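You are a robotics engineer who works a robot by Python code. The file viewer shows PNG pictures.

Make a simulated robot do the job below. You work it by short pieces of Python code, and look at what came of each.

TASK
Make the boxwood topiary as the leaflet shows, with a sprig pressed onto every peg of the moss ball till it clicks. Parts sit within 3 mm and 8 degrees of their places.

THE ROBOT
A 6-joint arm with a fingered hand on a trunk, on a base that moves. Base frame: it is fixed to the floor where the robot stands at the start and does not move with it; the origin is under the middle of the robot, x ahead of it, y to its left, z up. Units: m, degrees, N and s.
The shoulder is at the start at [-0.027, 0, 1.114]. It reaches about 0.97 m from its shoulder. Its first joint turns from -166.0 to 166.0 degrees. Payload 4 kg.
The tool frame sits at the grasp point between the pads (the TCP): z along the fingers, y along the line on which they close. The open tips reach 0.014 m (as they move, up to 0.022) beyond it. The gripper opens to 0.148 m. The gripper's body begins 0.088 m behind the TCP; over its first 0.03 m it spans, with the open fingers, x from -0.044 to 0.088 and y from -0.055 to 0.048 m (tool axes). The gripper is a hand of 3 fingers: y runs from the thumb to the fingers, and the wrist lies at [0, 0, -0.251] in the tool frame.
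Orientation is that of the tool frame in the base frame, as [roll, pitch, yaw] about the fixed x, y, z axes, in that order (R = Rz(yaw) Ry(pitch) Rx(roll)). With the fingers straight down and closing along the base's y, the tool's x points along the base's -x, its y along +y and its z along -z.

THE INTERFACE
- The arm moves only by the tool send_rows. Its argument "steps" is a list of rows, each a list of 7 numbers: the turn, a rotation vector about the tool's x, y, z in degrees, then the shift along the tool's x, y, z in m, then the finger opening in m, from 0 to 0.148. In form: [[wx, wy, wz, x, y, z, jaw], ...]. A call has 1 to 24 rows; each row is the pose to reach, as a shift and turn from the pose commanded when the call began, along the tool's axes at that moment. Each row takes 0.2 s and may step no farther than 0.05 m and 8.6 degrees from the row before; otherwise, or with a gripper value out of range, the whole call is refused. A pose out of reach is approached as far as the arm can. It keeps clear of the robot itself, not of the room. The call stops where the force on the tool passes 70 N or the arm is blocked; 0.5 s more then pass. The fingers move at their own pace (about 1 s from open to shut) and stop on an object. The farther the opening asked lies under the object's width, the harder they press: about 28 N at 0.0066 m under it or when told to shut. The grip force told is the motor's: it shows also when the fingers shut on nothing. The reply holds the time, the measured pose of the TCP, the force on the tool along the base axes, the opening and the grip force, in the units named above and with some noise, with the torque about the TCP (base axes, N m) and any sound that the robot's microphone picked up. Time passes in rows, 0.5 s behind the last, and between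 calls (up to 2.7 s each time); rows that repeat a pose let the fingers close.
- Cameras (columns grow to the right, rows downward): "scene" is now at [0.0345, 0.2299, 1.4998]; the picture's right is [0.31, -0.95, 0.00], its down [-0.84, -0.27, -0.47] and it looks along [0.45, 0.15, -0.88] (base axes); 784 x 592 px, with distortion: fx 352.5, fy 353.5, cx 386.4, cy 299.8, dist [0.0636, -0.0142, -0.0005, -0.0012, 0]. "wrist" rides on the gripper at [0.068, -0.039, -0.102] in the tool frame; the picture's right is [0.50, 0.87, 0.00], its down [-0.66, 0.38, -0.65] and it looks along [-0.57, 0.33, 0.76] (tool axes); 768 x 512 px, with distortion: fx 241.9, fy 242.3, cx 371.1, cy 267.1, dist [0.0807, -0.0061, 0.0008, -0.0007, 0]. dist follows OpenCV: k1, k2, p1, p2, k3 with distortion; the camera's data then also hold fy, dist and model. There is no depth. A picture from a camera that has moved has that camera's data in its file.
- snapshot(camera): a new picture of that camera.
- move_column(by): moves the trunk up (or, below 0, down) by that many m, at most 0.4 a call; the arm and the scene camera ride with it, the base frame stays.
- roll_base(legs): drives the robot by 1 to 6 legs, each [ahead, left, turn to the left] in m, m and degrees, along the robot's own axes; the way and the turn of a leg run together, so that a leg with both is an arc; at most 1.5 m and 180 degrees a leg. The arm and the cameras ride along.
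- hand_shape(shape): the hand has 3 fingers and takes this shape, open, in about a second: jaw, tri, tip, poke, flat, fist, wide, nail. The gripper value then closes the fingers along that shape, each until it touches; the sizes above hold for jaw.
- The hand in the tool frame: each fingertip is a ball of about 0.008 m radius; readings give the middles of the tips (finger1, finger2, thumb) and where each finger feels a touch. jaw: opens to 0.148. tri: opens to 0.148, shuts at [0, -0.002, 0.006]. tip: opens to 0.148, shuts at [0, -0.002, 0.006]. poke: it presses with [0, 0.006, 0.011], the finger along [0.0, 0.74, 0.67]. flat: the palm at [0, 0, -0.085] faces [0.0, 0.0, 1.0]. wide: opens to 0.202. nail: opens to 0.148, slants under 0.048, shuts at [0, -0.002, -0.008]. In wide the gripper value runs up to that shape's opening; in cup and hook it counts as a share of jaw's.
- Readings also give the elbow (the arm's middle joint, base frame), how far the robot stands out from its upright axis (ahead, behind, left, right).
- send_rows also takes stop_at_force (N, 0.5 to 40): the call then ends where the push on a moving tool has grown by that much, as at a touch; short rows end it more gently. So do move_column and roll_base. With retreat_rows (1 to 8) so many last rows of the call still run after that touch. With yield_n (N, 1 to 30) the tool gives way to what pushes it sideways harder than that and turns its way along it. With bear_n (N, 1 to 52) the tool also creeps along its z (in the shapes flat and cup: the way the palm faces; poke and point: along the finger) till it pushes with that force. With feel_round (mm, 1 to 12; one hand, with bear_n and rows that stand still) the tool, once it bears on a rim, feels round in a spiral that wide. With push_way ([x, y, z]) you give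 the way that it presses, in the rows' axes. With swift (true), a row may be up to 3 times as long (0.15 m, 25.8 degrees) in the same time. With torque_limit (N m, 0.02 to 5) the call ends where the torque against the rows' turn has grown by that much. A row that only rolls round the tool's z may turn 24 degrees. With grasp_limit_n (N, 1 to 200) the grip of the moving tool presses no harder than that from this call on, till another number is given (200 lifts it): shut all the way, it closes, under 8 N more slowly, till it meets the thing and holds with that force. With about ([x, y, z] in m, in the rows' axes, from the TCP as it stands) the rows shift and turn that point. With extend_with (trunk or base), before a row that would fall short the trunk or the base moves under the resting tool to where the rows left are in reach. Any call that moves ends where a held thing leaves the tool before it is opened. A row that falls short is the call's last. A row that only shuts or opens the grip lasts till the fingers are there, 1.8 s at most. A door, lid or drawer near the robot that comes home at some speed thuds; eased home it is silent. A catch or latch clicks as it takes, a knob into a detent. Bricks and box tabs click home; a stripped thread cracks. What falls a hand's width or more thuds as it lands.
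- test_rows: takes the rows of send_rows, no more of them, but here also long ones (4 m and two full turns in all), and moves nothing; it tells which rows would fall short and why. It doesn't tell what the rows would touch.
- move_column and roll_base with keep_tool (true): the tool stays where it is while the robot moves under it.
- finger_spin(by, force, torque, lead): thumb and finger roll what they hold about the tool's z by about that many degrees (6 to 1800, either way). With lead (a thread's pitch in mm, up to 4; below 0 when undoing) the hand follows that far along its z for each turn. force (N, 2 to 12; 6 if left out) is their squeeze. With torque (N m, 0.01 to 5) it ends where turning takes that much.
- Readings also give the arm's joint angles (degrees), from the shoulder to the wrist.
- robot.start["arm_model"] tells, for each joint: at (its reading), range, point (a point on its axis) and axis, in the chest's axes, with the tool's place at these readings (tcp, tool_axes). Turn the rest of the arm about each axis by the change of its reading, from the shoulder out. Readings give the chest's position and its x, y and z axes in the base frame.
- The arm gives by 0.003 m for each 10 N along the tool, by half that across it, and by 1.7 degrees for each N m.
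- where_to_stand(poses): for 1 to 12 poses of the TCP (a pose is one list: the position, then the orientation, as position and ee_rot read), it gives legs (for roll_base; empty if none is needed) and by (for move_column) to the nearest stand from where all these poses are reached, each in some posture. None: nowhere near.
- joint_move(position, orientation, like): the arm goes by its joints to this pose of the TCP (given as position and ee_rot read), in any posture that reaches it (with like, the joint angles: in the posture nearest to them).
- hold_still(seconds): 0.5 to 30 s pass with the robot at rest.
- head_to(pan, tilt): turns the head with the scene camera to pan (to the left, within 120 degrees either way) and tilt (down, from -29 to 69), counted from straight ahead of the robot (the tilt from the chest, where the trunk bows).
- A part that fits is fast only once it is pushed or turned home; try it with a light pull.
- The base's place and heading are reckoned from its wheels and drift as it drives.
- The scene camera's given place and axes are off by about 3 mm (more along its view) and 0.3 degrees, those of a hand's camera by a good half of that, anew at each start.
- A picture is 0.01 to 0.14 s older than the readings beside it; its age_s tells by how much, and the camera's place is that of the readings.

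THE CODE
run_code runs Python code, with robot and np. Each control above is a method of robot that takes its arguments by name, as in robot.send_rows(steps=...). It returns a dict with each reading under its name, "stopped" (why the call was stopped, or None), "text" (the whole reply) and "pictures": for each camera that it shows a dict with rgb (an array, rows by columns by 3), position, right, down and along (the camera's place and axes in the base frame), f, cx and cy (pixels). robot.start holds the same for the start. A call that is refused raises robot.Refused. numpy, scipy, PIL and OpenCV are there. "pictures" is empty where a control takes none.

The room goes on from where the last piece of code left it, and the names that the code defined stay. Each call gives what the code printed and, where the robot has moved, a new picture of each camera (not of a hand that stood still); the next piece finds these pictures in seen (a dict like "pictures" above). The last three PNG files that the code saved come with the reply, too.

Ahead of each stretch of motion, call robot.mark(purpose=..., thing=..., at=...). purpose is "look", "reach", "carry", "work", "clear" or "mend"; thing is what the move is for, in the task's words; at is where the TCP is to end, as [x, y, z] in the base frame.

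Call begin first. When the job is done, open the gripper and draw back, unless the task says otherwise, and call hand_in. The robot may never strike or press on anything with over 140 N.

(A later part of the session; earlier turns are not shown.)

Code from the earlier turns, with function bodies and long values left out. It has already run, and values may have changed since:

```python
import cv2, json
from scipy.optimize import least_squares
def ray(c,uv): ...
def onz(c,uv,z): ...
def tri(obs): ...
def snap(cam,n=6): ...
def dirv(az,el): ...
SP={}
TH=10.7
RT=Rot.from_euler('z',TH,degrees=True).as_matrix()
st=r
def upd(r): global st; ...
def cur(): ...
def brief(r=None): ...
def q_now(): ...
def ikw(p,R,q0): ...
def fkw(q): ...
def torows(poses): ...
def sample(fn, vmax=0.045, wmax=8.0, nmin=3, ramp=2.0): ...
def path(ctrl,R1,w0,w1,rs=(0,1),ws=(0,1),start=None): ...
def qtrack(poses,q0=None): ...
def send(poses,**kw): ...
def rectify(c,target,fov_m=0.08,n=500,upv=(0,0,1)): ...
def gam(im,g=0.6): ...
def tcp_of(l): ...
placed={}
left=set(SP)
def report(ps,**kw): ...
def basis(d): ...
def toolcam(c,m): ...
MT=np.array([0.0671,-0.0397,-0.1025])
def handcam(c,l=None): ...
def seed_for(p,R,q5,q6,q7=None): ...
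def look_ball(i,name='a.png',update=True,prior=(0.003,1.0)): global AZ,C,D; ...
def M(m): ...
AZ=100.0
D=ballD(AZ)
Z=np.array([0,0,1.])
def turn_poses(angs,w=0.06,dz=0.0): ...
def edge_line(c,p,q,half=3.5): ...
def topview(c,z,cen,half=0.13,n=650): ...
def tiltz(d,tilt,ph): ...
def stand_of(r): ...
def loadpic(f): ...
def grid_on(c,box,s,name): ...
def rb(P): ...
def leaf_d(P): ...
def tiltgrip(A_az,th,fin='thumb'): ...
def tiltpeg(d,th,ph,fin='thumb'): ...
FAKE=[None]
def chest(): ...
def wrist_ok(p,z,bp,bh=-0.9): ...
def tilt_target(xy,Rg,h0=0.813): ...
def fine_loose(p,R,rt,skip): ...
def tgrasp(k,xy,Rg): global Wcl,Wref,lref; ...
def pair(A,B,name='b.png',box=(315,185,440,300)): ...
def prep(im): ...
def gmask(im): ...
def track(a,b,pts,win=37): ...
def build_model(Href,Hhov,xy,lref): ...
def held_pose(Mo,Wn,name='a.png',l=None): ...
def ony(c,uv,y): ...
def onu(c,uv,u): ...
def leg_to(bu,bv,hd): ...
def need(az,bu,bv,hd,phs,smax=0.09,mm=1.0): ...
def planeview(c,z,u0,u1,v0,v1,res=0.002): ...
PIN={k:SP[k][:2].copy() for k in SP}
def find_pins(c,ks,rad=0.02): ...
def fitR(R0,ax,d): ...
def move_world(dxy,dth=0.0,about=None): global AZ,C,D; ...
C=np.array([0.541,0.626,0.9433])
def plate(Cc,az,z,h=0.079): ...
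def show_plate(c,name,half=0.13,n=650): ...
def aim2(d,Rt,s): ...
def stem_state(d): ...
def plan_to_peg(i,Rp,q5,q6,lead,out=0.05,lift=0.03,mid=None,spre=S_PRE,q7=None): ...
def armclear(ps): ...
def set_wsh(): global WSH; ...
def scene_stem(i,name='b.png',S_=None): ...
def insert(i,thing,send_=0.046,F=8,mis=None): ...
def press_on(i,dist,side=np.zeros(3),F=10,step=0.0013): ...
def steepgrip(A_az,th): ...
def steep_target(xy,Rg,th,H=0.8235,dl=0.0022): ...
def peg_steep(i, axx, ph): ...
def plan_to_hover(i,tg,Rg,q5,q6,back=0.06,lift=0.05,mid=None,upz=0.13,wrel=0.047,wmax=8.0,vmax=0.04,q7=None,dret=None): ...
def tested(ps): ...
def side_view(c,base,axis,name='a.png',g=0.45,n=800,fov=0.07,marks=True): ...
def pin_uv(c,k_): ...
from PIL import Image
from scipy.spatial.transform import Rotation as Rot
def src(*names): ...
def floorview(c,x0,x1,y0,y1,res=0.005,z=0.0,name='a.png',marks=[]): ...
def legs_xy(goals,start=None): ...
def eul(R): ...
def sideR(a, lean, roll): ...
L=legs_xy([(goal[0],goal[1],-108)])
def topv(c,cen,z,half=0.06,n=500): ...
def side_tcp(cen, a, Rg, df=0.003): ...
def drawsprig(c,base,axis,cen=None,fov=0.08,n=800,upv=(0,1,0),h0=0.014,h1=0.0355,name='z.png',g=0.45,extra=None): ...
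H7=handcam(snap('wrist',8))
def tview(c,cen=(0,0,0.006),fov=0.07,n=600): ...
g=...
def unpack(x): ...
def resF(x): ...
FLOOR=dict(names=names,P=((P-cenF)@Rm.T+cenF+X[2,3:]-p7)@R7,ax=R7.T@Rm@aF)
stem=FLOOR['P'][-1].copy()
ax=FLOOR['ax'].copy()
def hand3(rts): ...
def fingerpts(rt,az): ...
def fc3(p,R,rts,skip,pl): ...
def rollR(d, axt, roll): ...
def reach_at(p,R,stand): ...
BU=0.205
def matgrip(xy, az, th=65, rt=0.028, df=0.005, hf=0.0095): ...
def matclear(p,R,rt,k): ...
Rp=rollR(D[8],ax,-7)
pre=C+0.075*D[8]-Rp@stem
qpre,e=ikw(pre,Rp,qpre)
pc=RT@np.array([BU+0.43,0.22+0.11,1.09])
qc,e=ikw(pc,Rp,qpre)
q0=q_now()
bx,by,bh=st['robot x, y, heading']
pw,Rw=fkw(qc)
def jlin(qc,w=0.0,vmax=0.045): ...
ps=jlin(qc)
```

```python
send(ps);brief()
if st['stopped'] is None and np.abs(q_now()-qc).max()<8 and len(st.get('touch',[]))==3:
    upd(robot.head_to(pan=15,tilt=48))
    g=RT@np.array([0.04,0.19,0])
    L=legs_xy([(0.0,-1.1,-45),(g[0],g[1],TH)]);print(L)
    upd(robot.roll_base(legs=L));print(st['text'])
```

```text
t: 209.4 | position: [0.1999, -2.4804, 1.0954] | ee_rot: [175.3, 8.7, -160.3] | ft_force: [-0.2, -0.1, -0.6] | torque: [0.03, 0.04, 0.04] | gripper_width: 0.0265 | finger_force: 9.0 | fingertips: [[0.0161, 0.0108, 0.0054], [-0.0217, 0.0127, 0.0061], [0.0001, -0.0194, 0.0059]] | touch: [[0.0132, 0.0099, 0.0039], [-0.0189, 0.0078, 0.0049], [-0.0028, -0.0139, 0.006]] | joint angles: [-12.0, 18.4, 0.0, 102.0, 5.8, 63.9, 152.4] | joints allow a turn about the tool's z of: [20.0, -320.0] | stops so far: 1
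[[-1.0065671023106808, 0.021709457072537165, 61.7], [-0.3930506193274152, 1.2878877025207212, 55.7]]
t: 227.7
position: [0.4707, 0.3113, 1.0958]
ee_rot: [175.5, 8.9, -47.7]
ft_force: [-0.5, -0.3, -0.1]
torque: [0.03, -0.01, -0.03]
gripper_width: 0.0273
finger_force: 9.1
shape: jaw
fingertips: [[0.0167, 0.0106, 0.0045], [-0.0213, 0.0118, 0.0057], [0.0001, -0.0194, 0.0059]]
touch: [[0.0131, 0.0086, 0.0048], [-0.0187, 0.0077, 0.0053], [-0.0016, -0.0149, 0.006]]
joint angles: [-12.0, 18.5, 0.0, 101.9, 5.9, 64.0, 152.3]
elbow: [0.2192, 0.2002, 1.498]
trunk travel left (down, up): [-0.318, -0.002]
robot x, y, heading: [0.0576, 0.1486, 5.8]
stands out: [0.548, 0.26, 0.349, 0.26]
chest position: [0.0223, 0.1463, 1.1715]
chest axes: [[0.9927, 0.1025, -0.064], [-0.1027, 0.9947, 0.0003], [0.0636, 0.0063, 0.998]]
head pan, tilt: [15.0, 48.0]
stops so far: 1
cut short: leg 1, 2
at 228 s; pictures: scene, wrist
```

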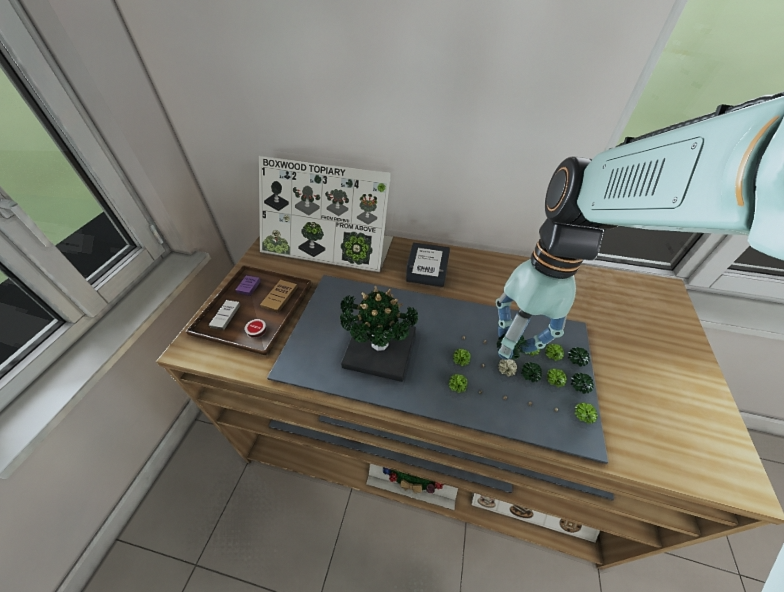

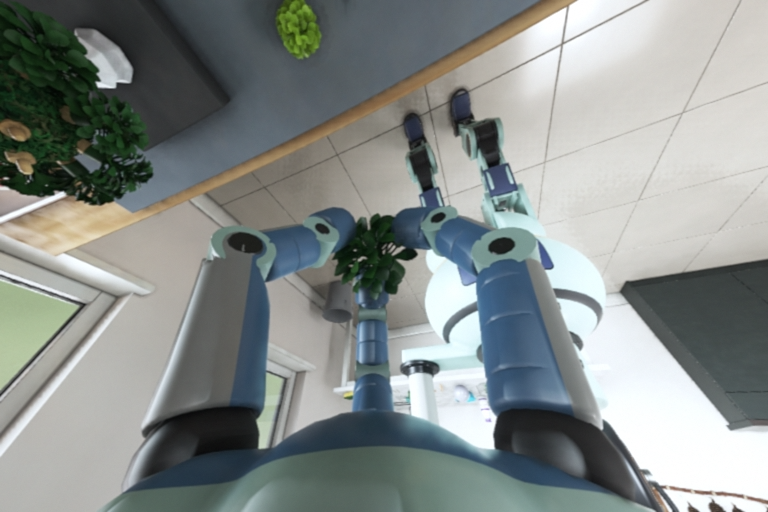

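```python
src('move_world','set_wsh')
sc=snap('scene',6)
px={(1,0):(462,357),(2,0):(458,382),(1,2):(508,368),(1,3):(532,372),(1,4):(556,378),(1,5):(583,383),(2,5):(586,411),(0,5):(579,356),(0,4):(555,351)}
A_=np.array([SP[k][:2] for k in px]);B_=np.array([onz(sc,px[k],0.815)[:2] for k in px])
def rigid(A_,B_):
    a0,b0=A_.mean(0),B_.mean(0);a,b=A_-a0,B_-b0;th=np.arctan2((a[:,0]*b[:,1]-a[:,1]*b[:,0]).sum(),(a*b).sum())
    Rz=np.array([[np.cos(th),-np.sin(th)],[np.sin(th),np.cos(th)]]);return b0-a0,np.degrees(th),a0,(b-a@Rz.T)
dxy,dth,ab,res_=rigid(A_,B_);print(dxy,dth,(res_*1000).round(1))
def relocate(dxy,dth,ab):
    global TH,RT
    move_world(dxy,dth,ab);TH+=dth;RT=Rot.from_euler('z',TH,degrees=True).as_matrix();set_wsh()
relocate(dxy,dth,ab)
print(TH,C,AZ,WSH,'base in table frame',np.r_[st['robot x, y, heading'][:2],0]@RT+WSH,st['robot x, y, heading'][2]-TH)
show_plate(sc,'a.png');
print('table edge u',[(onz(sc,p_,0.785)@RT+WSH).round(3) for p_ in ((157,361),(783,519))])
```

```text
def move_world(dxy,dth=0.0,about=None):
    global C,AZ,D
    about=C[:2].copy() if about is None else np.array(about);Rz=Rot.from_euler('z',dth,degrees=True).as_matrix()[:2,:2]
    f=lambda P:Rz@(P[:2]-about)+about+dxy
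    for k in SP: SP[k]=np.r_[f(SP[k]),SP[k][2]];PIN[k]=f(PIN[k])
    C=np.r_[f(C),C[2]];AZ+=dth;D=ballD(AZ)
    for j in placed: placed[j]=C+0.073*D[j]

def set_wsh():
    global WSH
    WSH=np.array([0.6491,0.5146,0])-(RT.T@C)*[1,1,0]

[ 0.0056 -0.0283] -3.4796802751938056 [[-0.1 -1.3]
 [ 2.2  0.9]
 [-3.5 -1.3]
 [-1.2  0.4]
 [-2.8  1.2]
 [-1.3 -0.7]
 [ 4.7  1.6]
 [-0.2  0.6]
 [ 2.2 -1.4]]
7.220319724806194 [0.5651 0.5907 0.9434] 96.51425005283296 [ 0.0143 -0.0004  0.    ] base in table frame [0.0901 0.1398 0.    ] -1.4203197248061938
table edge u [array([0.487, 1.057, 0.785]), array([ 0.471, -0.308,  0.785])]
at 228 s; pictures: a.png
```

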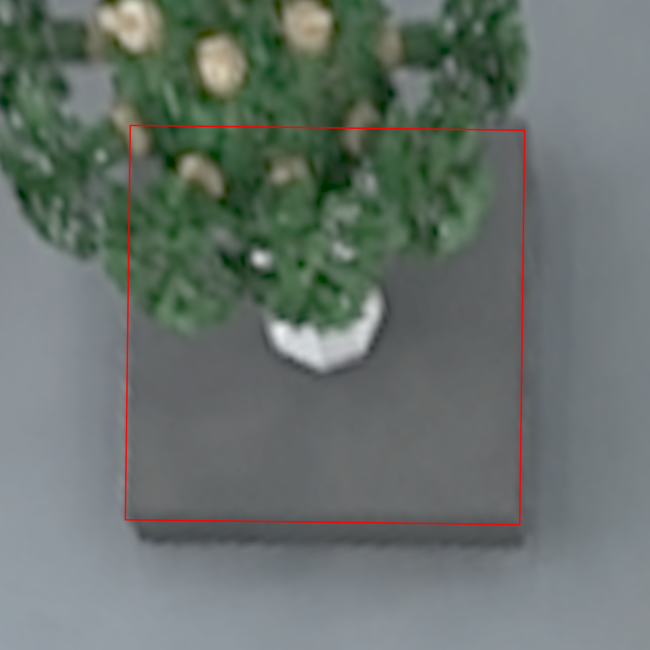

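```python
L=[leg_to(0.213-WSH[0],0.235-WSH[1],-1.4)];print(L)
Rp=rollR(D[8],ax,-7);pre=C+0.075*D[8]-Rp@stem
robot.mark(purpose="carry",thing="dark sprig to a rear peg of the lower ring",at=[float(v) for v in pre])
upd(robot.roll_base(legs=L));print(st['text'])
print('base in table frame',np.r_[st['robot x, y, heading'][:2],0]@RT+WSH,st['robot x, y, heading'][2]-TH)
sc=snap('scene',6);show_plate(sc,'a.png');
```

```text
[[0.1205285658246369, 0.09821776847546455, 0.020319724806193484]]
t: 229.6
position: [0.5792, 0.4175, 1.0934]
ee_rot: [175.4, 8.8, -47.9]
ft_force: [-0.6, 0.6, -0.4]
torque: [0.0, 0.02, 0.01]
gripper_width: 0.0287
finger_force: 9.5
shape: jaw
fingertips: [[0.0162, 0.0096, 0.0043], [-0.0213, 0.0118, 0.0057], [0.0001, -0.0187, 0.0049]]
touch: [[0.0127, 0.009, 0.0041], [-0.0189, 0.0078, 0.0052], [-0.0012, -0.015, 0.0068]]
joint angles: [-12.0, 18.5, 0.0, 101.9, 5.9, 64.1, 152.3]
elbow: [0.326, 0.3066, 1.504]
trunk travel left (down, up): [-0.318, -0.002]
robot x, y, heading: [0.163, 0.2566, 6.1]
stands out: [0.549, 0.26, 0.35, 0.26]
chest position: [0.128, 0.2566, 1.1724]
chest axes: [[0.993, 0.0989, -0.0642], [-0.0992, 0.9951, -0.0003], [0.0639, 0.0067, 0.9979]]
head pan, tilt: [15.0, 48.0]
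stops so far: 1
base in table frame [0.2082 0.2337 0.    ] -1.120319724806194
at 230 s; pictures: scene, wrist, a.png
```

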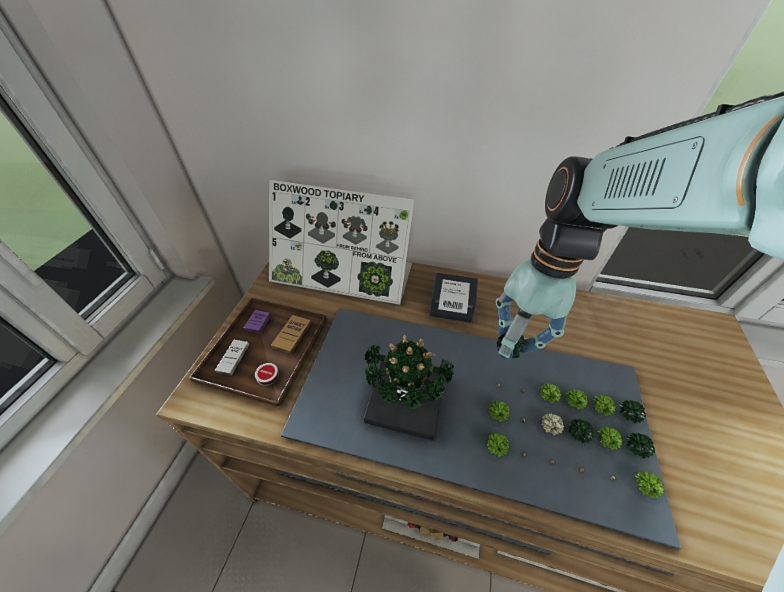

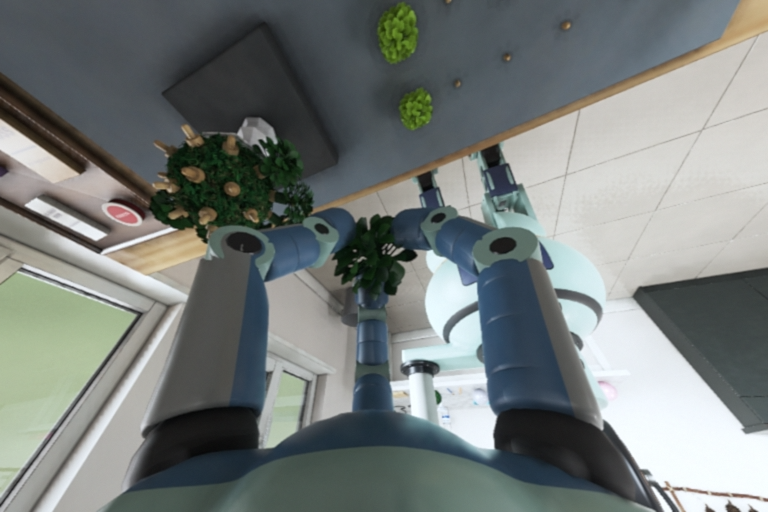

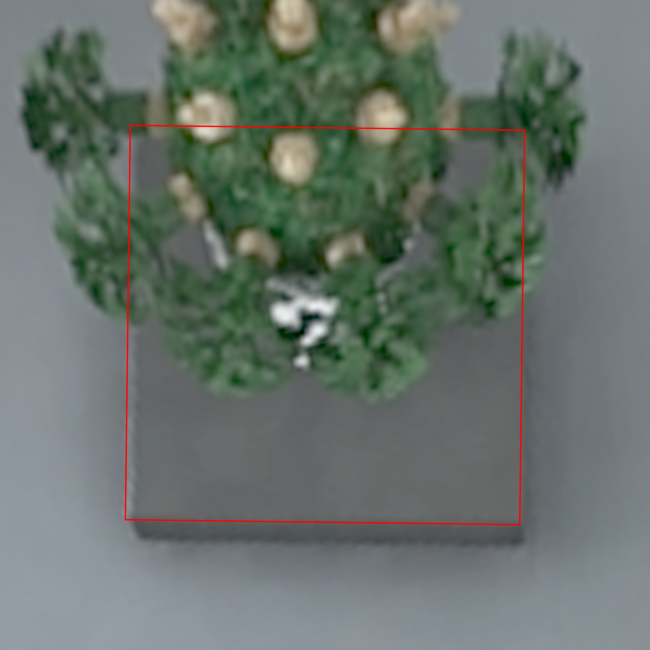

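```python
H9=handcam(snap('wrist',10));L9=dict(st)
def gridim(im,step=40):
    im=im.copy()
    for g in range(0,im.shape[0],step):
        im[g,::4]=(255,0,0) if g%200==0 else (255,255,0);im[::4,g]=(255,0,0) if g%200==0 else (255,255,0)
    return im
a,Ta,Ua=tview(H7,fov=0.064,n=640);b,Tb,Ub=tview(H9,fov=0.064,n=640)
a=gam(a,0.45).copy()
for k,q in zip(FLOOR['names'],Ta(FLOOR['P'])): cv2.circle(a,(int(q[0]),int(q[1])),3,(255,0,255),-1);cv2.putText(a,k,(int(q[0])+4,int(q[1])-4),0,0.5,(255,0,255))
Image.fromarray(np.hstack([gridim(a),gridim(gam(b,0.45))])).save('z.png')
pp=find_pins(H9,[k for k in PIN if k not in left]);print({k:((v-PIN[k])*1000).round(1) for k,v in pp.items()})
p,Rr=cur();im,T,U=rectify(sc,p+Rr@np.array([0,0,0.006]),0.09,700);Image.fromarray(gam(im,0.5)).save('y.png')
```

```text
{(2, 1): array([ 4.8, -0.1]), (2, 2): array([4.4, 0.1]), (2, 3): array([4.2, 0.5])}
at 230 s; pictures: z.png, y.png
```

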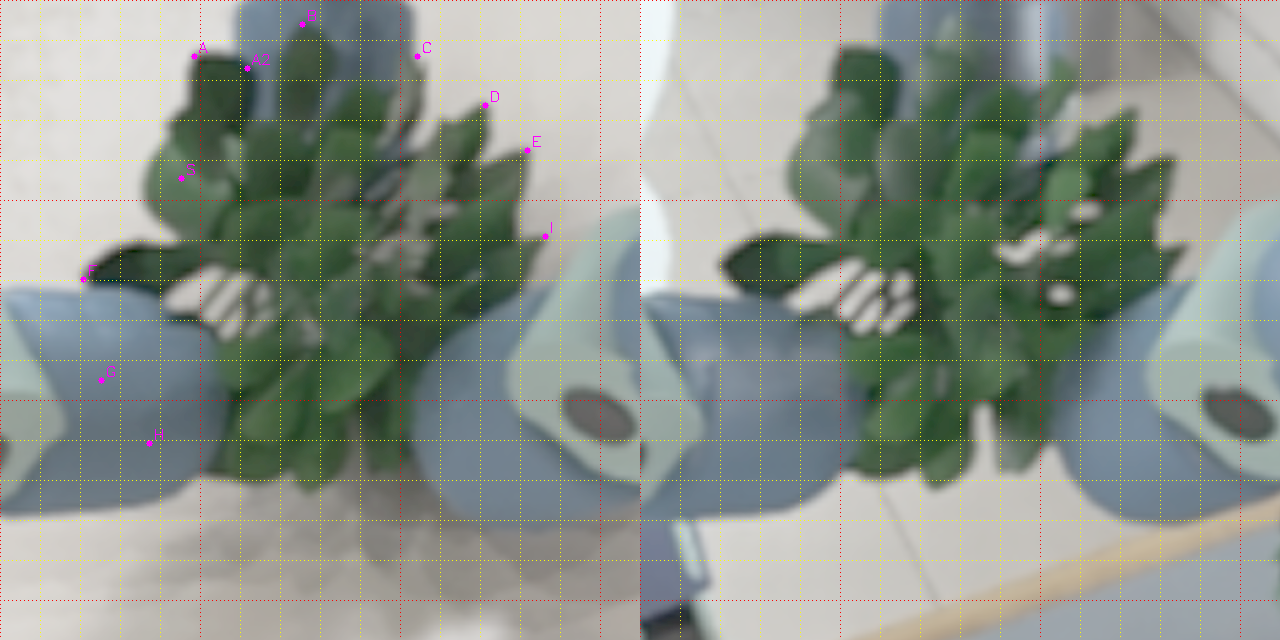

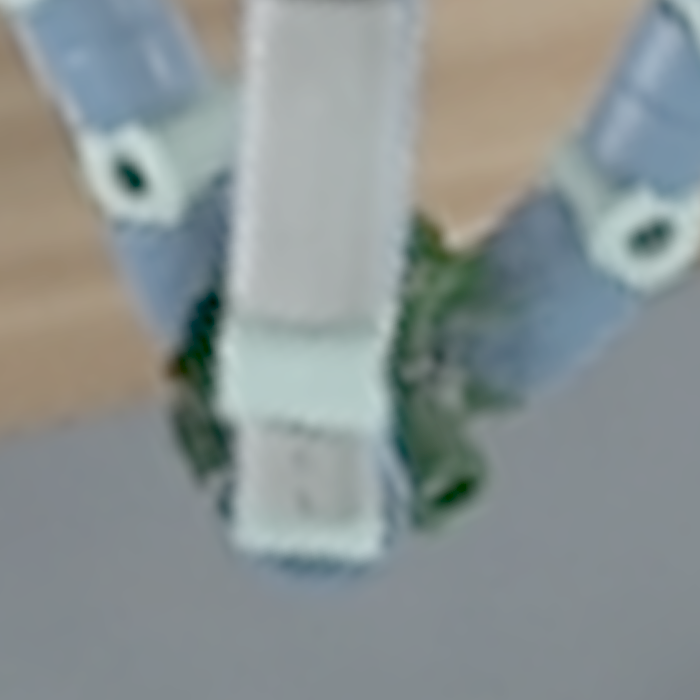

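```python
def fitheld(Tv,obs,Pm=None,axm=None):
    Pm=FLOOR['P'] if Pm is None else Pm;axm=FLOOR['ax'] if axm is None else axm;c0=Pm[-1]+0.025*axm
    idx=[FLOOR['names'].index(k) for k in obs];uv=np.array(list(obs.values()),float)
    Tf=lambda x,P:(P-c0)@Rot.from_rotvec(x[:3]).as_matrix().T+c0+x[3:]
    f=least_squares(lambda x:np.r_[((Tv(Tf(x,Pm[idx]))-uv)/3).ravel(),x[3:]/0.001,x[:3]/0.15],np.zeros(6),loss='soft_l1',x_scale=[0.03]*3+[0.001]*3)
    print('rot',np.degrees(f.x[:3]).round(1),'shift',(f.x[3:]*1000).round(1),'res px',(3*f.fun[:-6]).round(0))
    return Tf(f.x,Pm),Rot.from_rotvec(f.x[:3]).as_matrix()@axm
P9,ax9=fitheld(Tb,dict(A=(199,47),A2=(250,58),C=(420,56),D=(497,108),E=(535,158),I=(549,244),F=(78,264),S=(185,162)))
print(P9[-1],ax9)
def ringpts(base,axis,h,r_):
    e1,e2=basis(axis);A=np.linspace(0,2*np.pi,50);return base+h*axis+r_*(np.outer(np.cos(A),e1)+np.outer(np.sin(A),e2))
def poly(im,uv,cl,closed=True): cv2.polylines(im,[np.round(uv*16).astype(np.int32)],closed,cl,1,cv2.LINE_AA,4)
im,T,U=rectify(sc,p+Rr@np.array([0,0,0.0]),0.11,900);im=gam(im,0.5).copy()
for h in (0,0.012): poly(im,T(ringpts(P9[-1],ax9,h,0.0057)@Rr.T+p),(255,0,0))
Hh=hand3((0.0195,0.0255,0.020))
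for h in Hh:
    q=T(p+Rr@h[:3])[0];cv2.circle(im,(int(q[0]),int(q[1])),2,(255,255,0),-1)
for h in Hh[::19]:
    q=T(p+Rr@h[:3])[0];cv2.circle(im,(int(q[0]),int(q[1])),int(0.008/0.11*900),(255,255,0),1)
Image.fromarray(im).save('y.png');TS,US=T,U
im,T,U=tview(H9,fov=0.11,n=900);im=gam(im,0.45).copy()
for h in (0,0.012): poly(im,T(ringpts(P9[-1],ax9,h,0.0057)),(255,0,0))
for h in Hh:
    q=T(h[:3])[0];cv2.circle(im,(int(q[0]),int(q[1])),2,(255,255,0),-1)
Image.fromarray(im).save('z.png');TW,UW=T,U
```

```text
rot [-1.5 -0.6  3.2] shift [ 0.4  0.2 -1. ] res px [ 0. -1.  2.  3.  9. -2. -3.  0. -1. -2. -2.  0. -1.  0.  1.  2.]
[-0.0115  0.0239  0.0071] [ 0.3657 -0.92   -0.1408]
at 230 s; pictures: y.png, z.png
```

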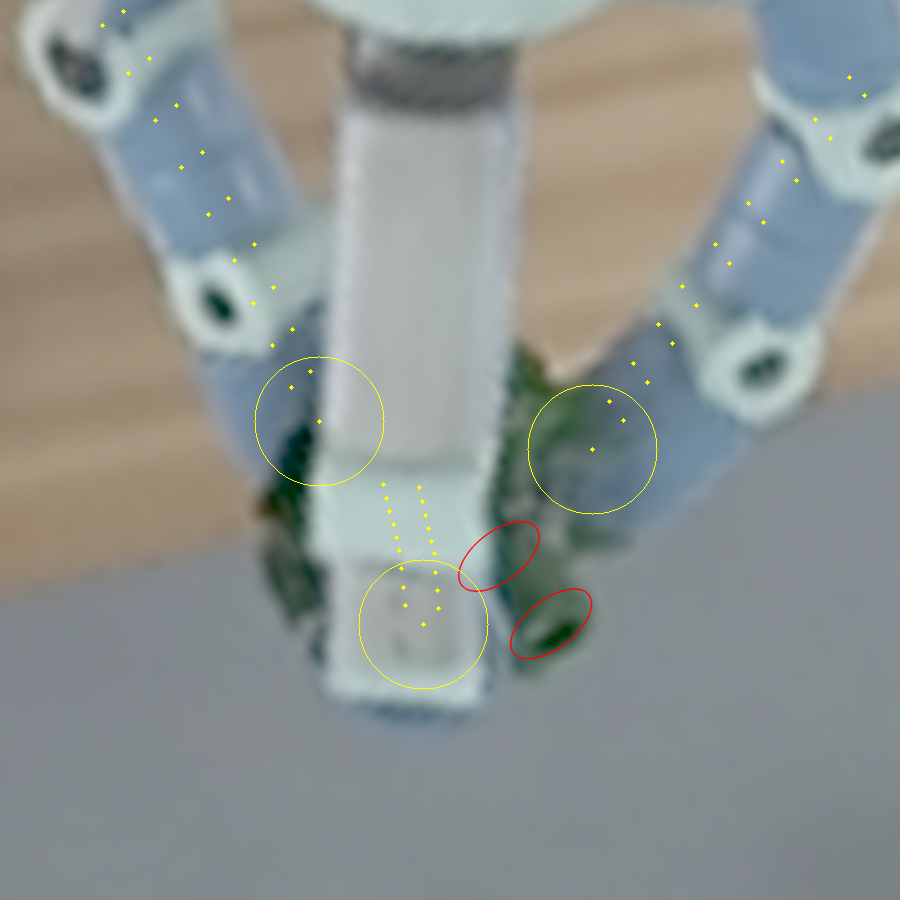

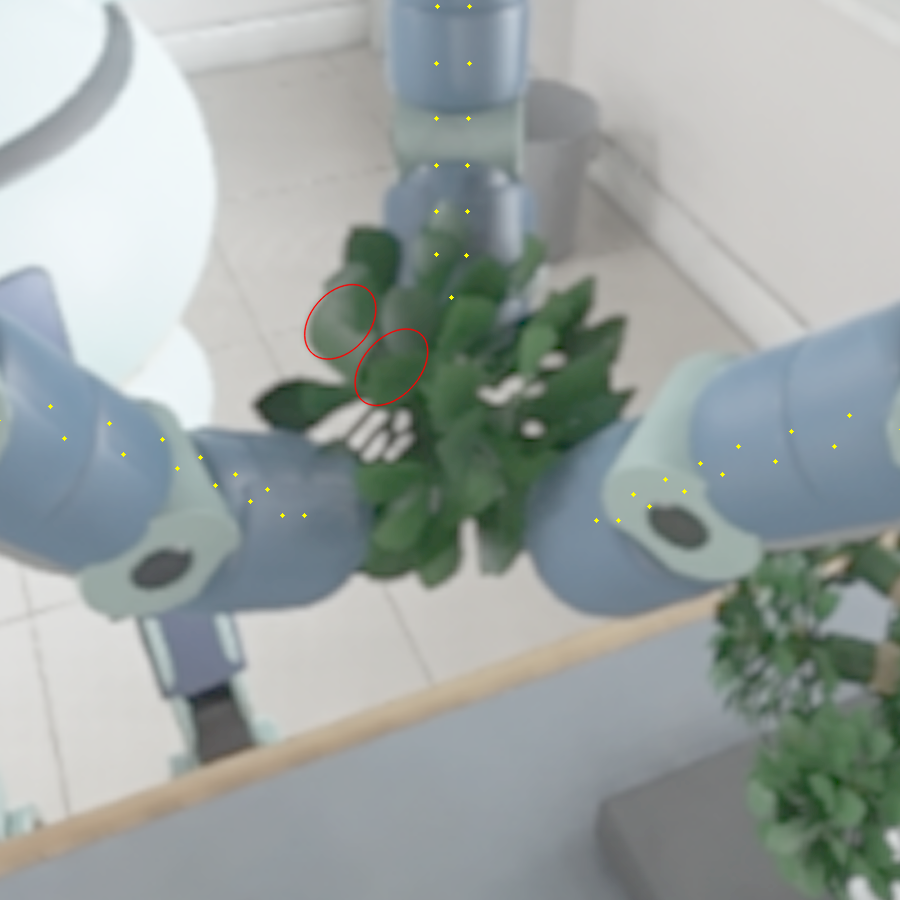

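```python
tW=toolcam(H9,MT)
def cap_other(uv,az,w2):
    e=dirv(az,0);t=np.array([-e[1],e[0],0]);sg=np.sign(tW['position']@t);d=ray(tW,uv);d=np.ravel(d)
    P=tW['position']+d*((sg*w2-tW['position']@t)/(d@t));return P,P-2*sg*w2*t
for w2 in (0.009,0.0095,0.010):
    o=[]
    for uvw,az,uvs in (((162,569),30,(762,369)),((678,527),270,(218,306))):
        P1,P2=cap_other(UW(*uvw),az,w2);o.append(np.array(uvs)-TS(p+Rr@P2)[0]);print(w2,az,(P1*1000).round(1),o[-1].round(1))
    ofs=np.mean(o,0)
    Ps,e=tri([(H9,UW(339,320)),(sc,US(*(np.array([553,634])-ofs)))]);print('   stem end',(Rr.T@(Ps-p)*1000).round(1),e)
```

```text
0.009 30 [ 36.4  10.6 -10.4] [ 4.  11.4]
0.009 270 [  9.  -30.6 -13.8] [10.2  6.3]
   stem end [-11.8  23.9   7.1] [array([-0.6,  0. ]), array([0.2, 0.1])]
0.0095 30 [ 36.7  10.2 -11.1] [ 1.7 13.9]
0.0095 270 [  9.5 -30.7 -14.6] [13.3  9.5]
   stem end [-11.7  23.7   6.9] [array([-0.7,  0. ]), array([0.3, 0.1])]
0.01 30 [ 36.9   9.8 -11.9] [-0.6 16.5]
0.01 270 [ 10.  -30.7 -15.3] [16.4 12.6]
   stem end [-11.5  23.6   6.6] [array([-0.7,  0. ]), array([0.3, 0.1])]
at 230 s; pictures: none, as the robot has not moved
```

```python
stem=np.array([-0.0117,0.0238,0.0070]);ax=ax9.copy()
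move_world(np.array([0.0045,0.0002]));set_wsh()
off=np.zeros(2);LS=0.030
_=look_ball(8,'a.png',prior=(0.004,1.0))
Rp=rollR(D[8],ax,-5);pre=aim2(D[8],Rp,0.074)
print(fc3(aim2(D[8],Rp,0.05),Rp,(0.0215,0.0255,0.021),8,placed),ikw(aim2(D[8],Rp,0.047),Rp,qpre)[0])
p0,R0=cur()
ps=sample(path([pre+0.02*D[8]+0.16*Z,pre+0.012*D[8]+0.06*Z,pre],Rp,0,0),vmax=0.035)
report(ps,held=True);print(armclear(ps).min(0))
```

```text
ball [ 0.5697  0.5868  0.9429 97.0093] rms 0.7 {6: 35, 7: 46, 10: 0, 11: 0, 12: 0, 13: 0, 14: 28, 15: 35, 16: 39, 17: 0}
ball [ 0.5699  0.5863  0.9433 97.0986] rms 0.47 {6: 35, 7: 45, 10: 0, 11: 0, 12: 0, 13: 0, 14: 28, 15: 33, 16: 40, 17: 0}
dC [ 0.4 -4.6 -0. ] dAZ 0.58
{'peg': (np.float64(4.3), 16), 'core': (np.float64(31.1), 0), 'ball': np.float64(1.9)} [-28.5448  48.6667  74.3739   4.7757  58.8561 164.3793]
[[-13  19 100   6  64 153   0 134 122 244 277]
 [-15  21  97   6  66 155   0 122 113 247 278]
 [-17  25  92   6  67 157   0 105 105 254 279]
 [-20  28  86   6  69 160   0  91 103 262 277]
 [-22  32  80   6  71 162   0  79 106 271 272]
 [-24  37  74   6  72 163   0  71 109 278 264]
 [-25  41  68   5  73 165   0  64 113 282 249]
 [-27  46  63   5  73 166   0  55  99 280 227]
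 [-28  49  62   5  71 166   0  42  78 269 197]
 [-28  51  63   5  68 165   0  25  57 250 165]
 [-28  52  65   5  65 165   0  13  42 235 144]
 [-28  53  66   5  63 164   0   7  34 227 133]]
[155. 136. 309.]
at 230 s; pictures: a.png
```

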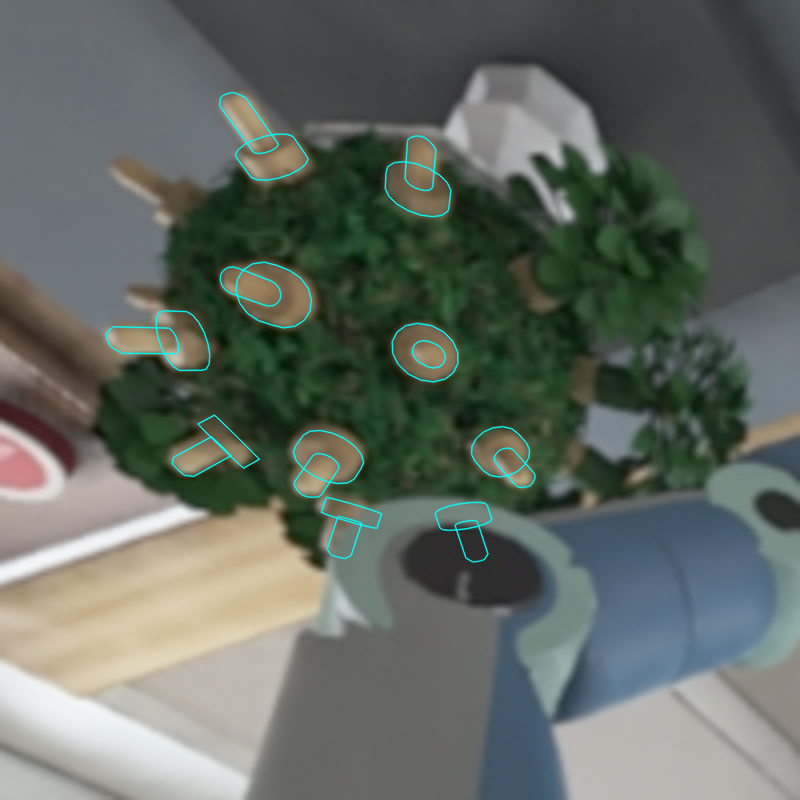

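```python
robot.mark(purpose="carry",thing="dark sprig to a rear peg of the lower ring",at=[float(v) for v in pre])
if tested(ps):
    send(ps);brief()
    Hc=look_ball(8,'a.png');print(stem_state(D[8]))
    def pegview(c,i,name='z.png',fov=0.07,n=840,upv=None):
        p,Rr=cur();s_=p+Rr@stem;a_=Rr@ax
        im,T,U=rectify(c,C+0.066*D[i],fov,n,upv=Z if upv is None else upv);im=gam(im,0.5).copy()
        for h in (0,0.012): poly(im,T(ringpts(s_,a_,h,0.0057)),(255,0,0))
        for h,r_ in ((0.05,0.0063),(0.05,0.0027),(0.0604,0.0027)): poly(im,T(ringpts(C,D[i],h,r_)),(0,255,255))
        poly(im,T(np.array([C+0.05*D[i],C+0.115*D[i]])),(0,255,255),False);poly(im,T(np.array([s_,s_+0.04*a_])),(255,0,0),False)
        if name: Image.fromarray(im).save(name)
        return im,T,U
    pegview(Hc,8);sc=snap('scene',6);pegview(sc,8,'y.png',fov=0.12);
```

```text
every row is in reach
t: 232.4 | position: [0.6663, 0.6277, 0.9541] | ee_rot: [176.6, 6.6, -42.8] | ft_force: [-1.5, -0.7, -0.6] | torque: [0.02, -0.02, -0.01] | gripper_width: 0.0287 | finger_force: 8.6 | fingertips: [[0.0162, 0.0096, 0.0043], [-0.0213, 0.0118, 0.0057], [0.0001, -0.0187, 0.0049]] | touch: [[0.0136, 0.0084, 0.0047], [-0.0186, 0.0075, 0.0046], [-0.0023, -0.0147, 0.0058]] | joint angles: [-28.3, 52.7, 0.0, 65.0, 4.3, 63.9, 164.6] | joints allow a turn about the tool's z of: [0.0, -330.0] | stops so far: 1
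ball [ 0.5714  0.5885  0.9423 96.8071] rms 0.99 {6: 0, 7: 27, 8: 36, 9: 0, 10: 30, 14: 0, 15: 15, 16: 38, 17: 58}
ball [ 0.5717  0.5887  0.9424 96.632 ] rms 0.52 {6: 0, 7: 27, 8: 39, 9: 0, 10: 30, 14: 0, 15: 17, 16: 42, 17: 59}
dC [ 1.7  2.4 -0.9] dAZ -0.47
(75.5, array([ 1.2,  1.2, -4.7]), 0.7)
at 232 s; pictures: scene, wrist, a.png, z.png, y.png
```

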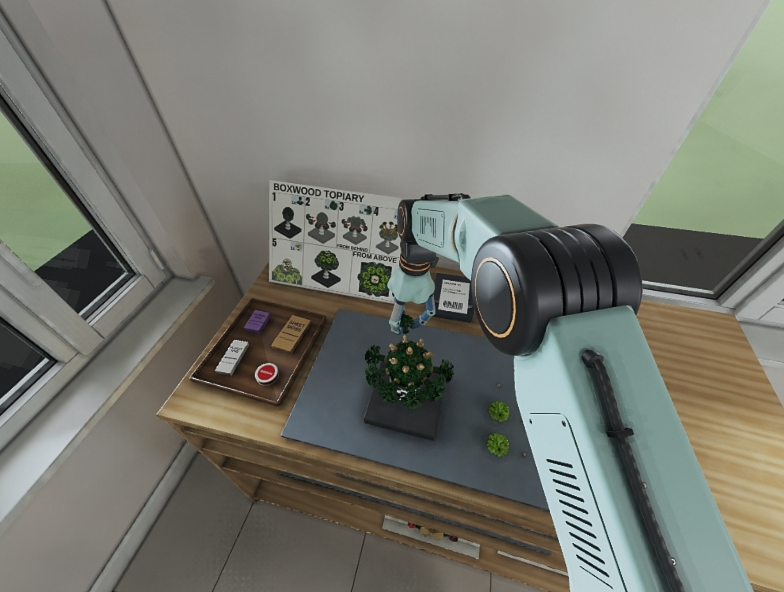

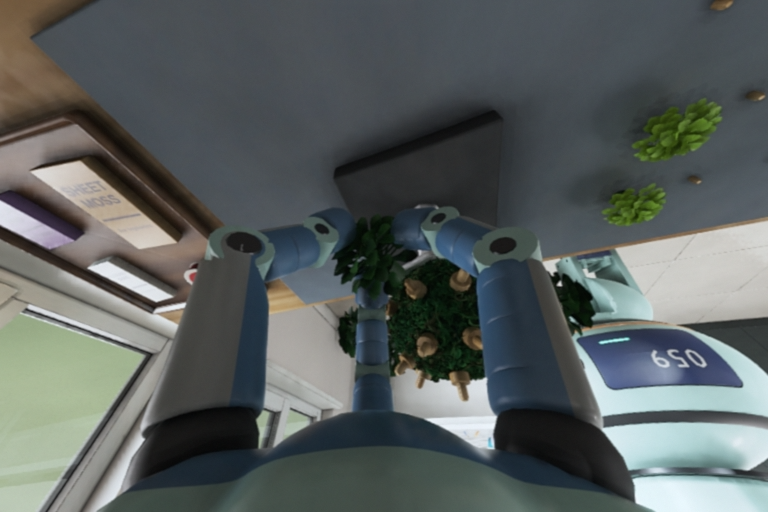

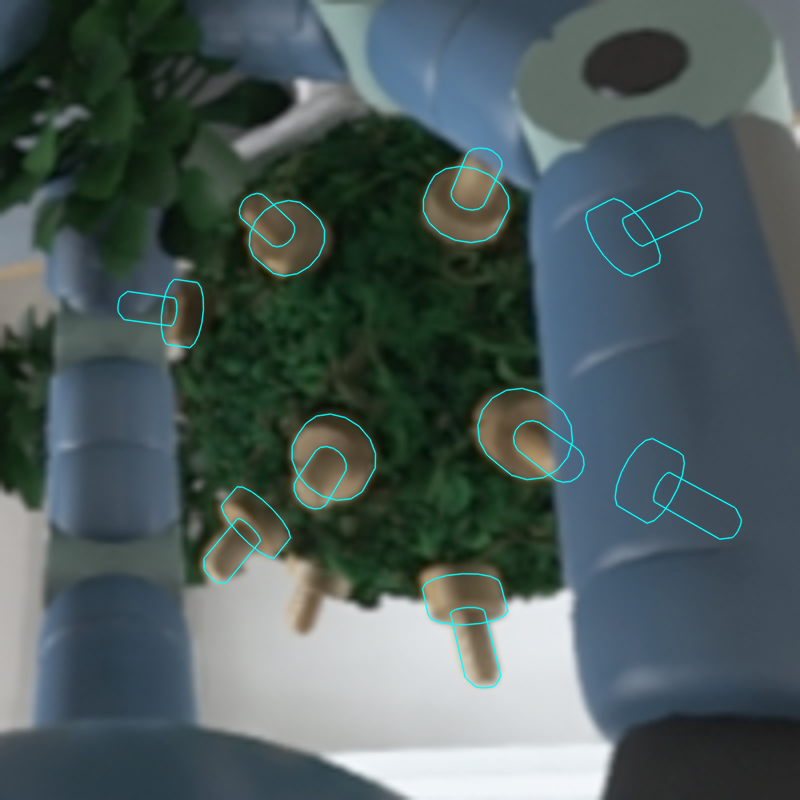

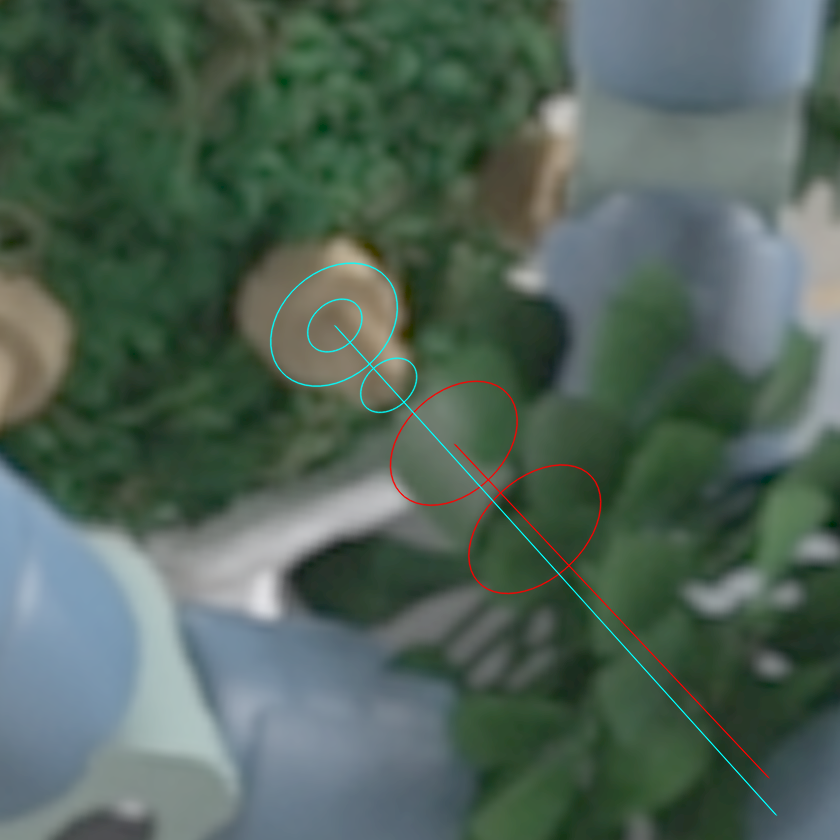

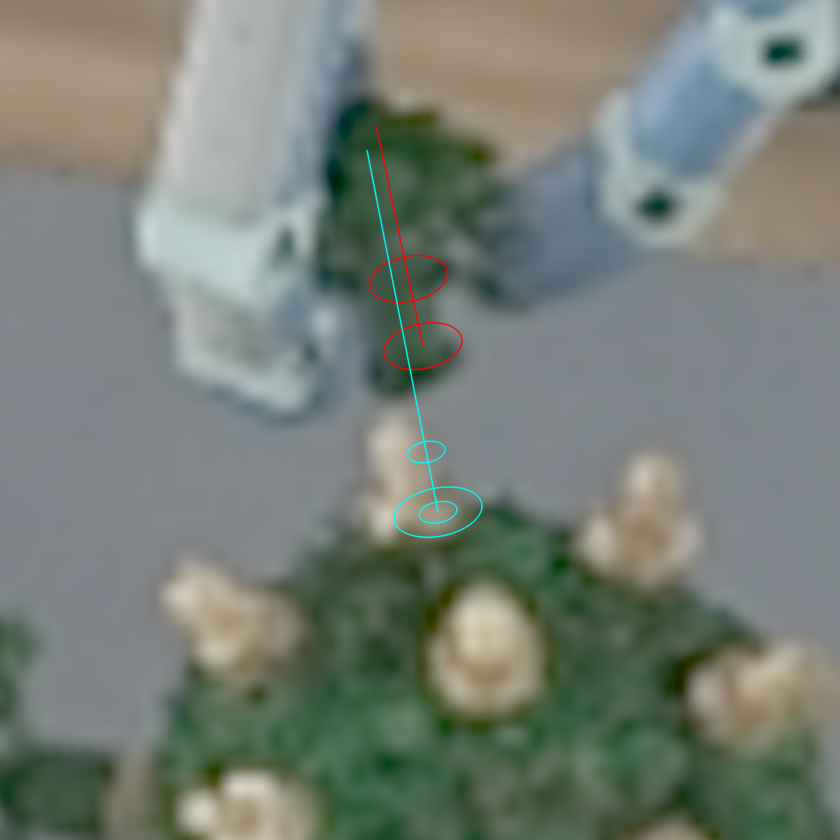

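```python
d=D[8];p0,R0=cur();Rt=fitR(R0,ax,d)
ps=[(aim2(d,Rt,s)+f*(p0-aim2(d,Rt,0.0755)),Rt,0.0) for s,f in ((0.072,0.5),(0.0675,0.1),(0.0645,0),(0.0645,0))]
robot.mark(purpose="work",thing="dark sprig onto its peg",at=[float(v) for v in aim2(d,Rt,0.05)])
send(ps);brief()
Hc=look_ball(8,'a.png',prior=(0.002,0.5));print(stem_state(D[8]))
pegview(Hc,8);
```

```text
t: 234.0 | position: [0.6516, 0.6234, 0.9466] | ee_rot: [176.5, 6.7, -43.6] | ft_force: [0.3, -0.4, -0.5] | torque: [-0.01, -0.03, -0.01] | gripper_width: 0.0282 | finger_force: 8.5 | fingertips: [[0.0174, 0.0104, 0.0037], [-0.0213, 0.0118, 0.0057], [-0.0002, -0.0193, 0.0059]] | touch: [[0.0135, 0.0092, 0.0042], [-0.0196, 0.0079, 0.0049], [-0.003, -0.0155, 0.0058]] | joint angles: [-28.6, 51.5, 0.0, 69.2, 4.6, 61.1, 165.3] | joints allow a turn about the tool's z of: [0.0, -330.0] | stops so far: 1
ball [ 0.5689  0.5881  0.9421 96.7664] rms 0.76 {6: 0, 7: 26, 8: 25, 9: 0, 10: 10, 14: 0, 15: 19, 16: 44, 17: 65}
ball [ 0.5692  0.5881  0.9423 96.6944] rms 0.51 {6: 0, 7: 27, 8: 28, 9: 0, 10: 10, 14: 0, 15: 19, 16: 44, 17: 66}
dC [-2.5 -0.6 -0.1] dAZ 0.06
(62.5, array([ 0.2, -0.2,  2.2]), 0.3)
at 234 s; pictures: scene, wrist, a.png, z.png
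```

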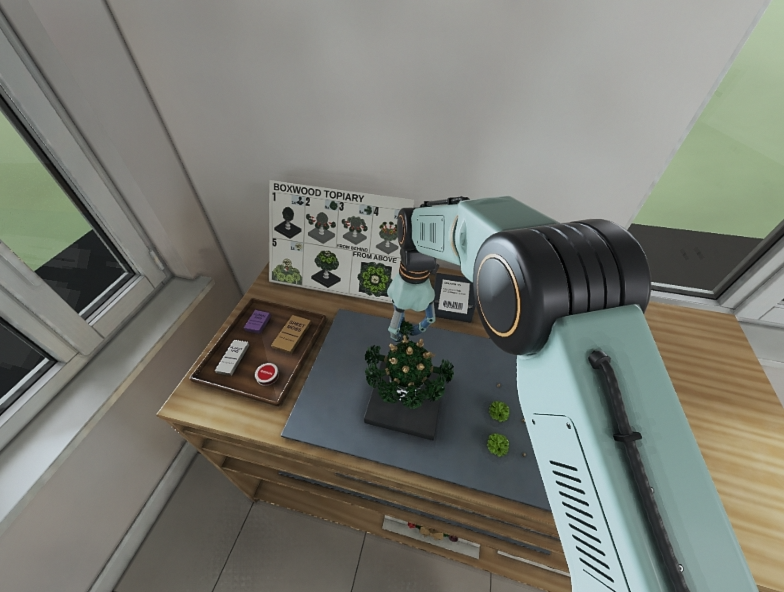

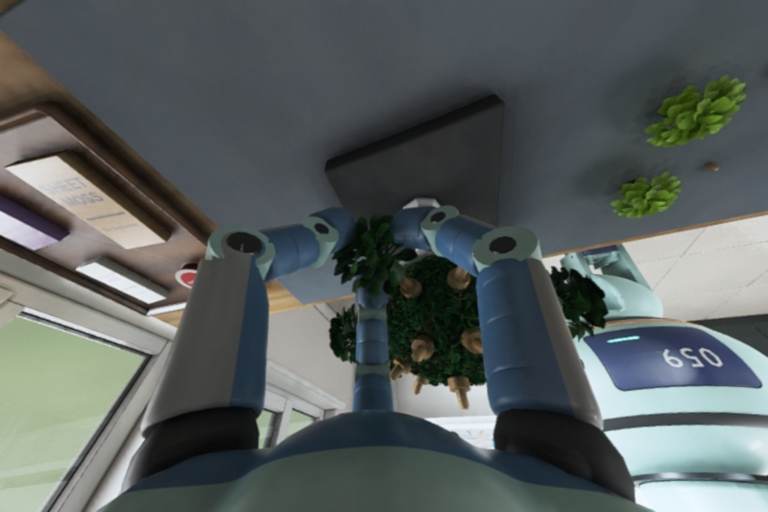

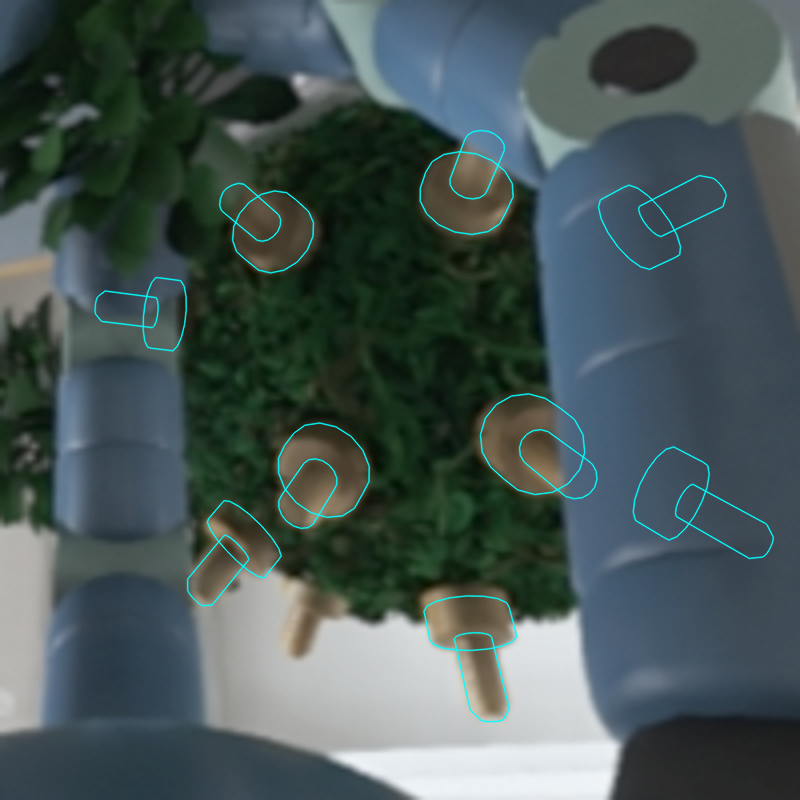

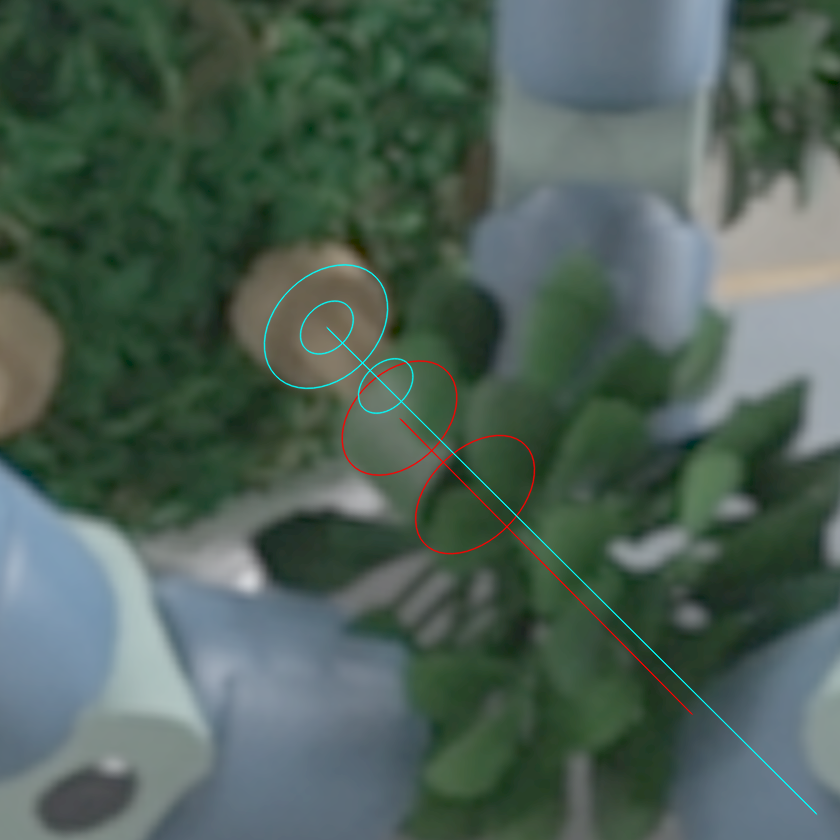

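```python
c=robot.snapshot(camera='wrist')['pictures']['wrist'];p,Rr=cur()
print(Rr.T@(c['position']-p),(Rr.T@np.array([c['right'],c['down'],c['along']]).T).round(4))
c0=robot.start['pictures']['wrist'];p_,R_=tcp_of(robot.start)
print(R_.T@(c0['position']-p_),(R_.T@np.array([c0['right'],c0['down'],c0['along']]).T).round(4))
print(seen['wrist']['position'],c['position'])
```

```text
[ 0.0671 -0.0413 -0.1026] [[ 0.4981 -0.6555 -0.5675]
 [ 0.867   0.3756  0.3274]
 [-0.0015 -0.6551  0.7554]]
[ 0.0669 -0.0378 -0.1038] [[ 0.4997 -0.6556 -0.5661]
 [ 0.8662  0.3782  0.3264]
 [ 0.0001 -0.6535  0.7569]]
[0.741  0.6038 1.038 ] [0.741  0.6038 1.038 ]
at 234 s; pictures: none, as the robot has not moved
```

```python
def insert2(i,thing,send_=0.046,F=8,bias=np.zeros(3)):
    d=D[i];p0,R0=cur();Rt=fitR(R0,ax,d);s0=stem_state(d)[0]/1000
    ss=(list(np.linspace(s0,0.0645,max(2,int(np.ceil((s0-0.0645)/0.005))+1))[1:]) if s0>0.0655 else [s0])+[min(s0,0.062)]+list(np.linspace(0.0605,send_,11))+[send_]
    ps=[(aim2(d,Rt,s)+bias,Rt,0.0) for s in ss]
    robot.mark(purpose="work",thing=thing+" onto its peg",at=[float(v) for v in aim2(d,Rt,0.05)])
    send(ps,stop_at_force=F);brief();f=np.array(st.get('mean force',st['ft_force']))
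    print('stem',stem_state(d),'axial',round(float(f@d),1),'side (world)',(f-(f@d)*d).round(1))
    return 'snap' in st['text']
ok=insert2(8,'dark sprig',F=7);print(ok)
Hc=look_ball(8,'a.png',prior=(0.002,0.3),update=False);pegview(Hc,8);
```

```text
t: 237.4 | position: [0.6405, 0.6189, 0.9491] | ee_rot: [176.8, 6.7, -43.6] | ft_force: [2.1, 1.5, -0.9] | torque: [0.02, -0.06, -0.06] | gripper_width: 0.0267 | finger_force: 9.1 | fingertips: [[0.0161, 0.0104, 0.0049], [-0.0214, 0.0119, 0.0051], [-0.0001, -0.0202, 0.0061]] | touch: [[0.0135, 0.0088, 0.0043], [-0.0176, 0.0064, 0.0053], [-0.0025, -0.0146, 0.007]] | joint angles: [-28.7, 49.1, 0.0, 73.7, 4.7, 58.8, 165.2] | joints allow a turn about the tool's z of: [0.0, -330.0] | heard: snap | stops so far: 1 | stopped in row 14: the force on the tool changed by as much as was asked; the commanded pose now lies on the row's line, as far along as the tool got
stem (50.7, array([-0.7, -0.2, -0.6]), 0.5) axial 2.5 side (world) [-0.2  0.5 -1. ]
True
ball [ 0.5693  0.5892  0.9431 96.849 ] rms 0.99 {6: 0, 7: 11, 8: 0, 9: 0, 10: 2, 14: 0, 15: 53, 16: 46, 17: 65}
ball [ 0.5691  0.5893  0.943  96.9235] rms 0.55 {6: 0, 7: 13, 8: 0, 9: 0, 10: 2, 14: 0, 15: 52, 16: 47, 17: 65}
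dC [-0.1  1.2  0.8] dAZ 0.23
at 237 s; pictures: scene, wrist, a.png, z.png
```

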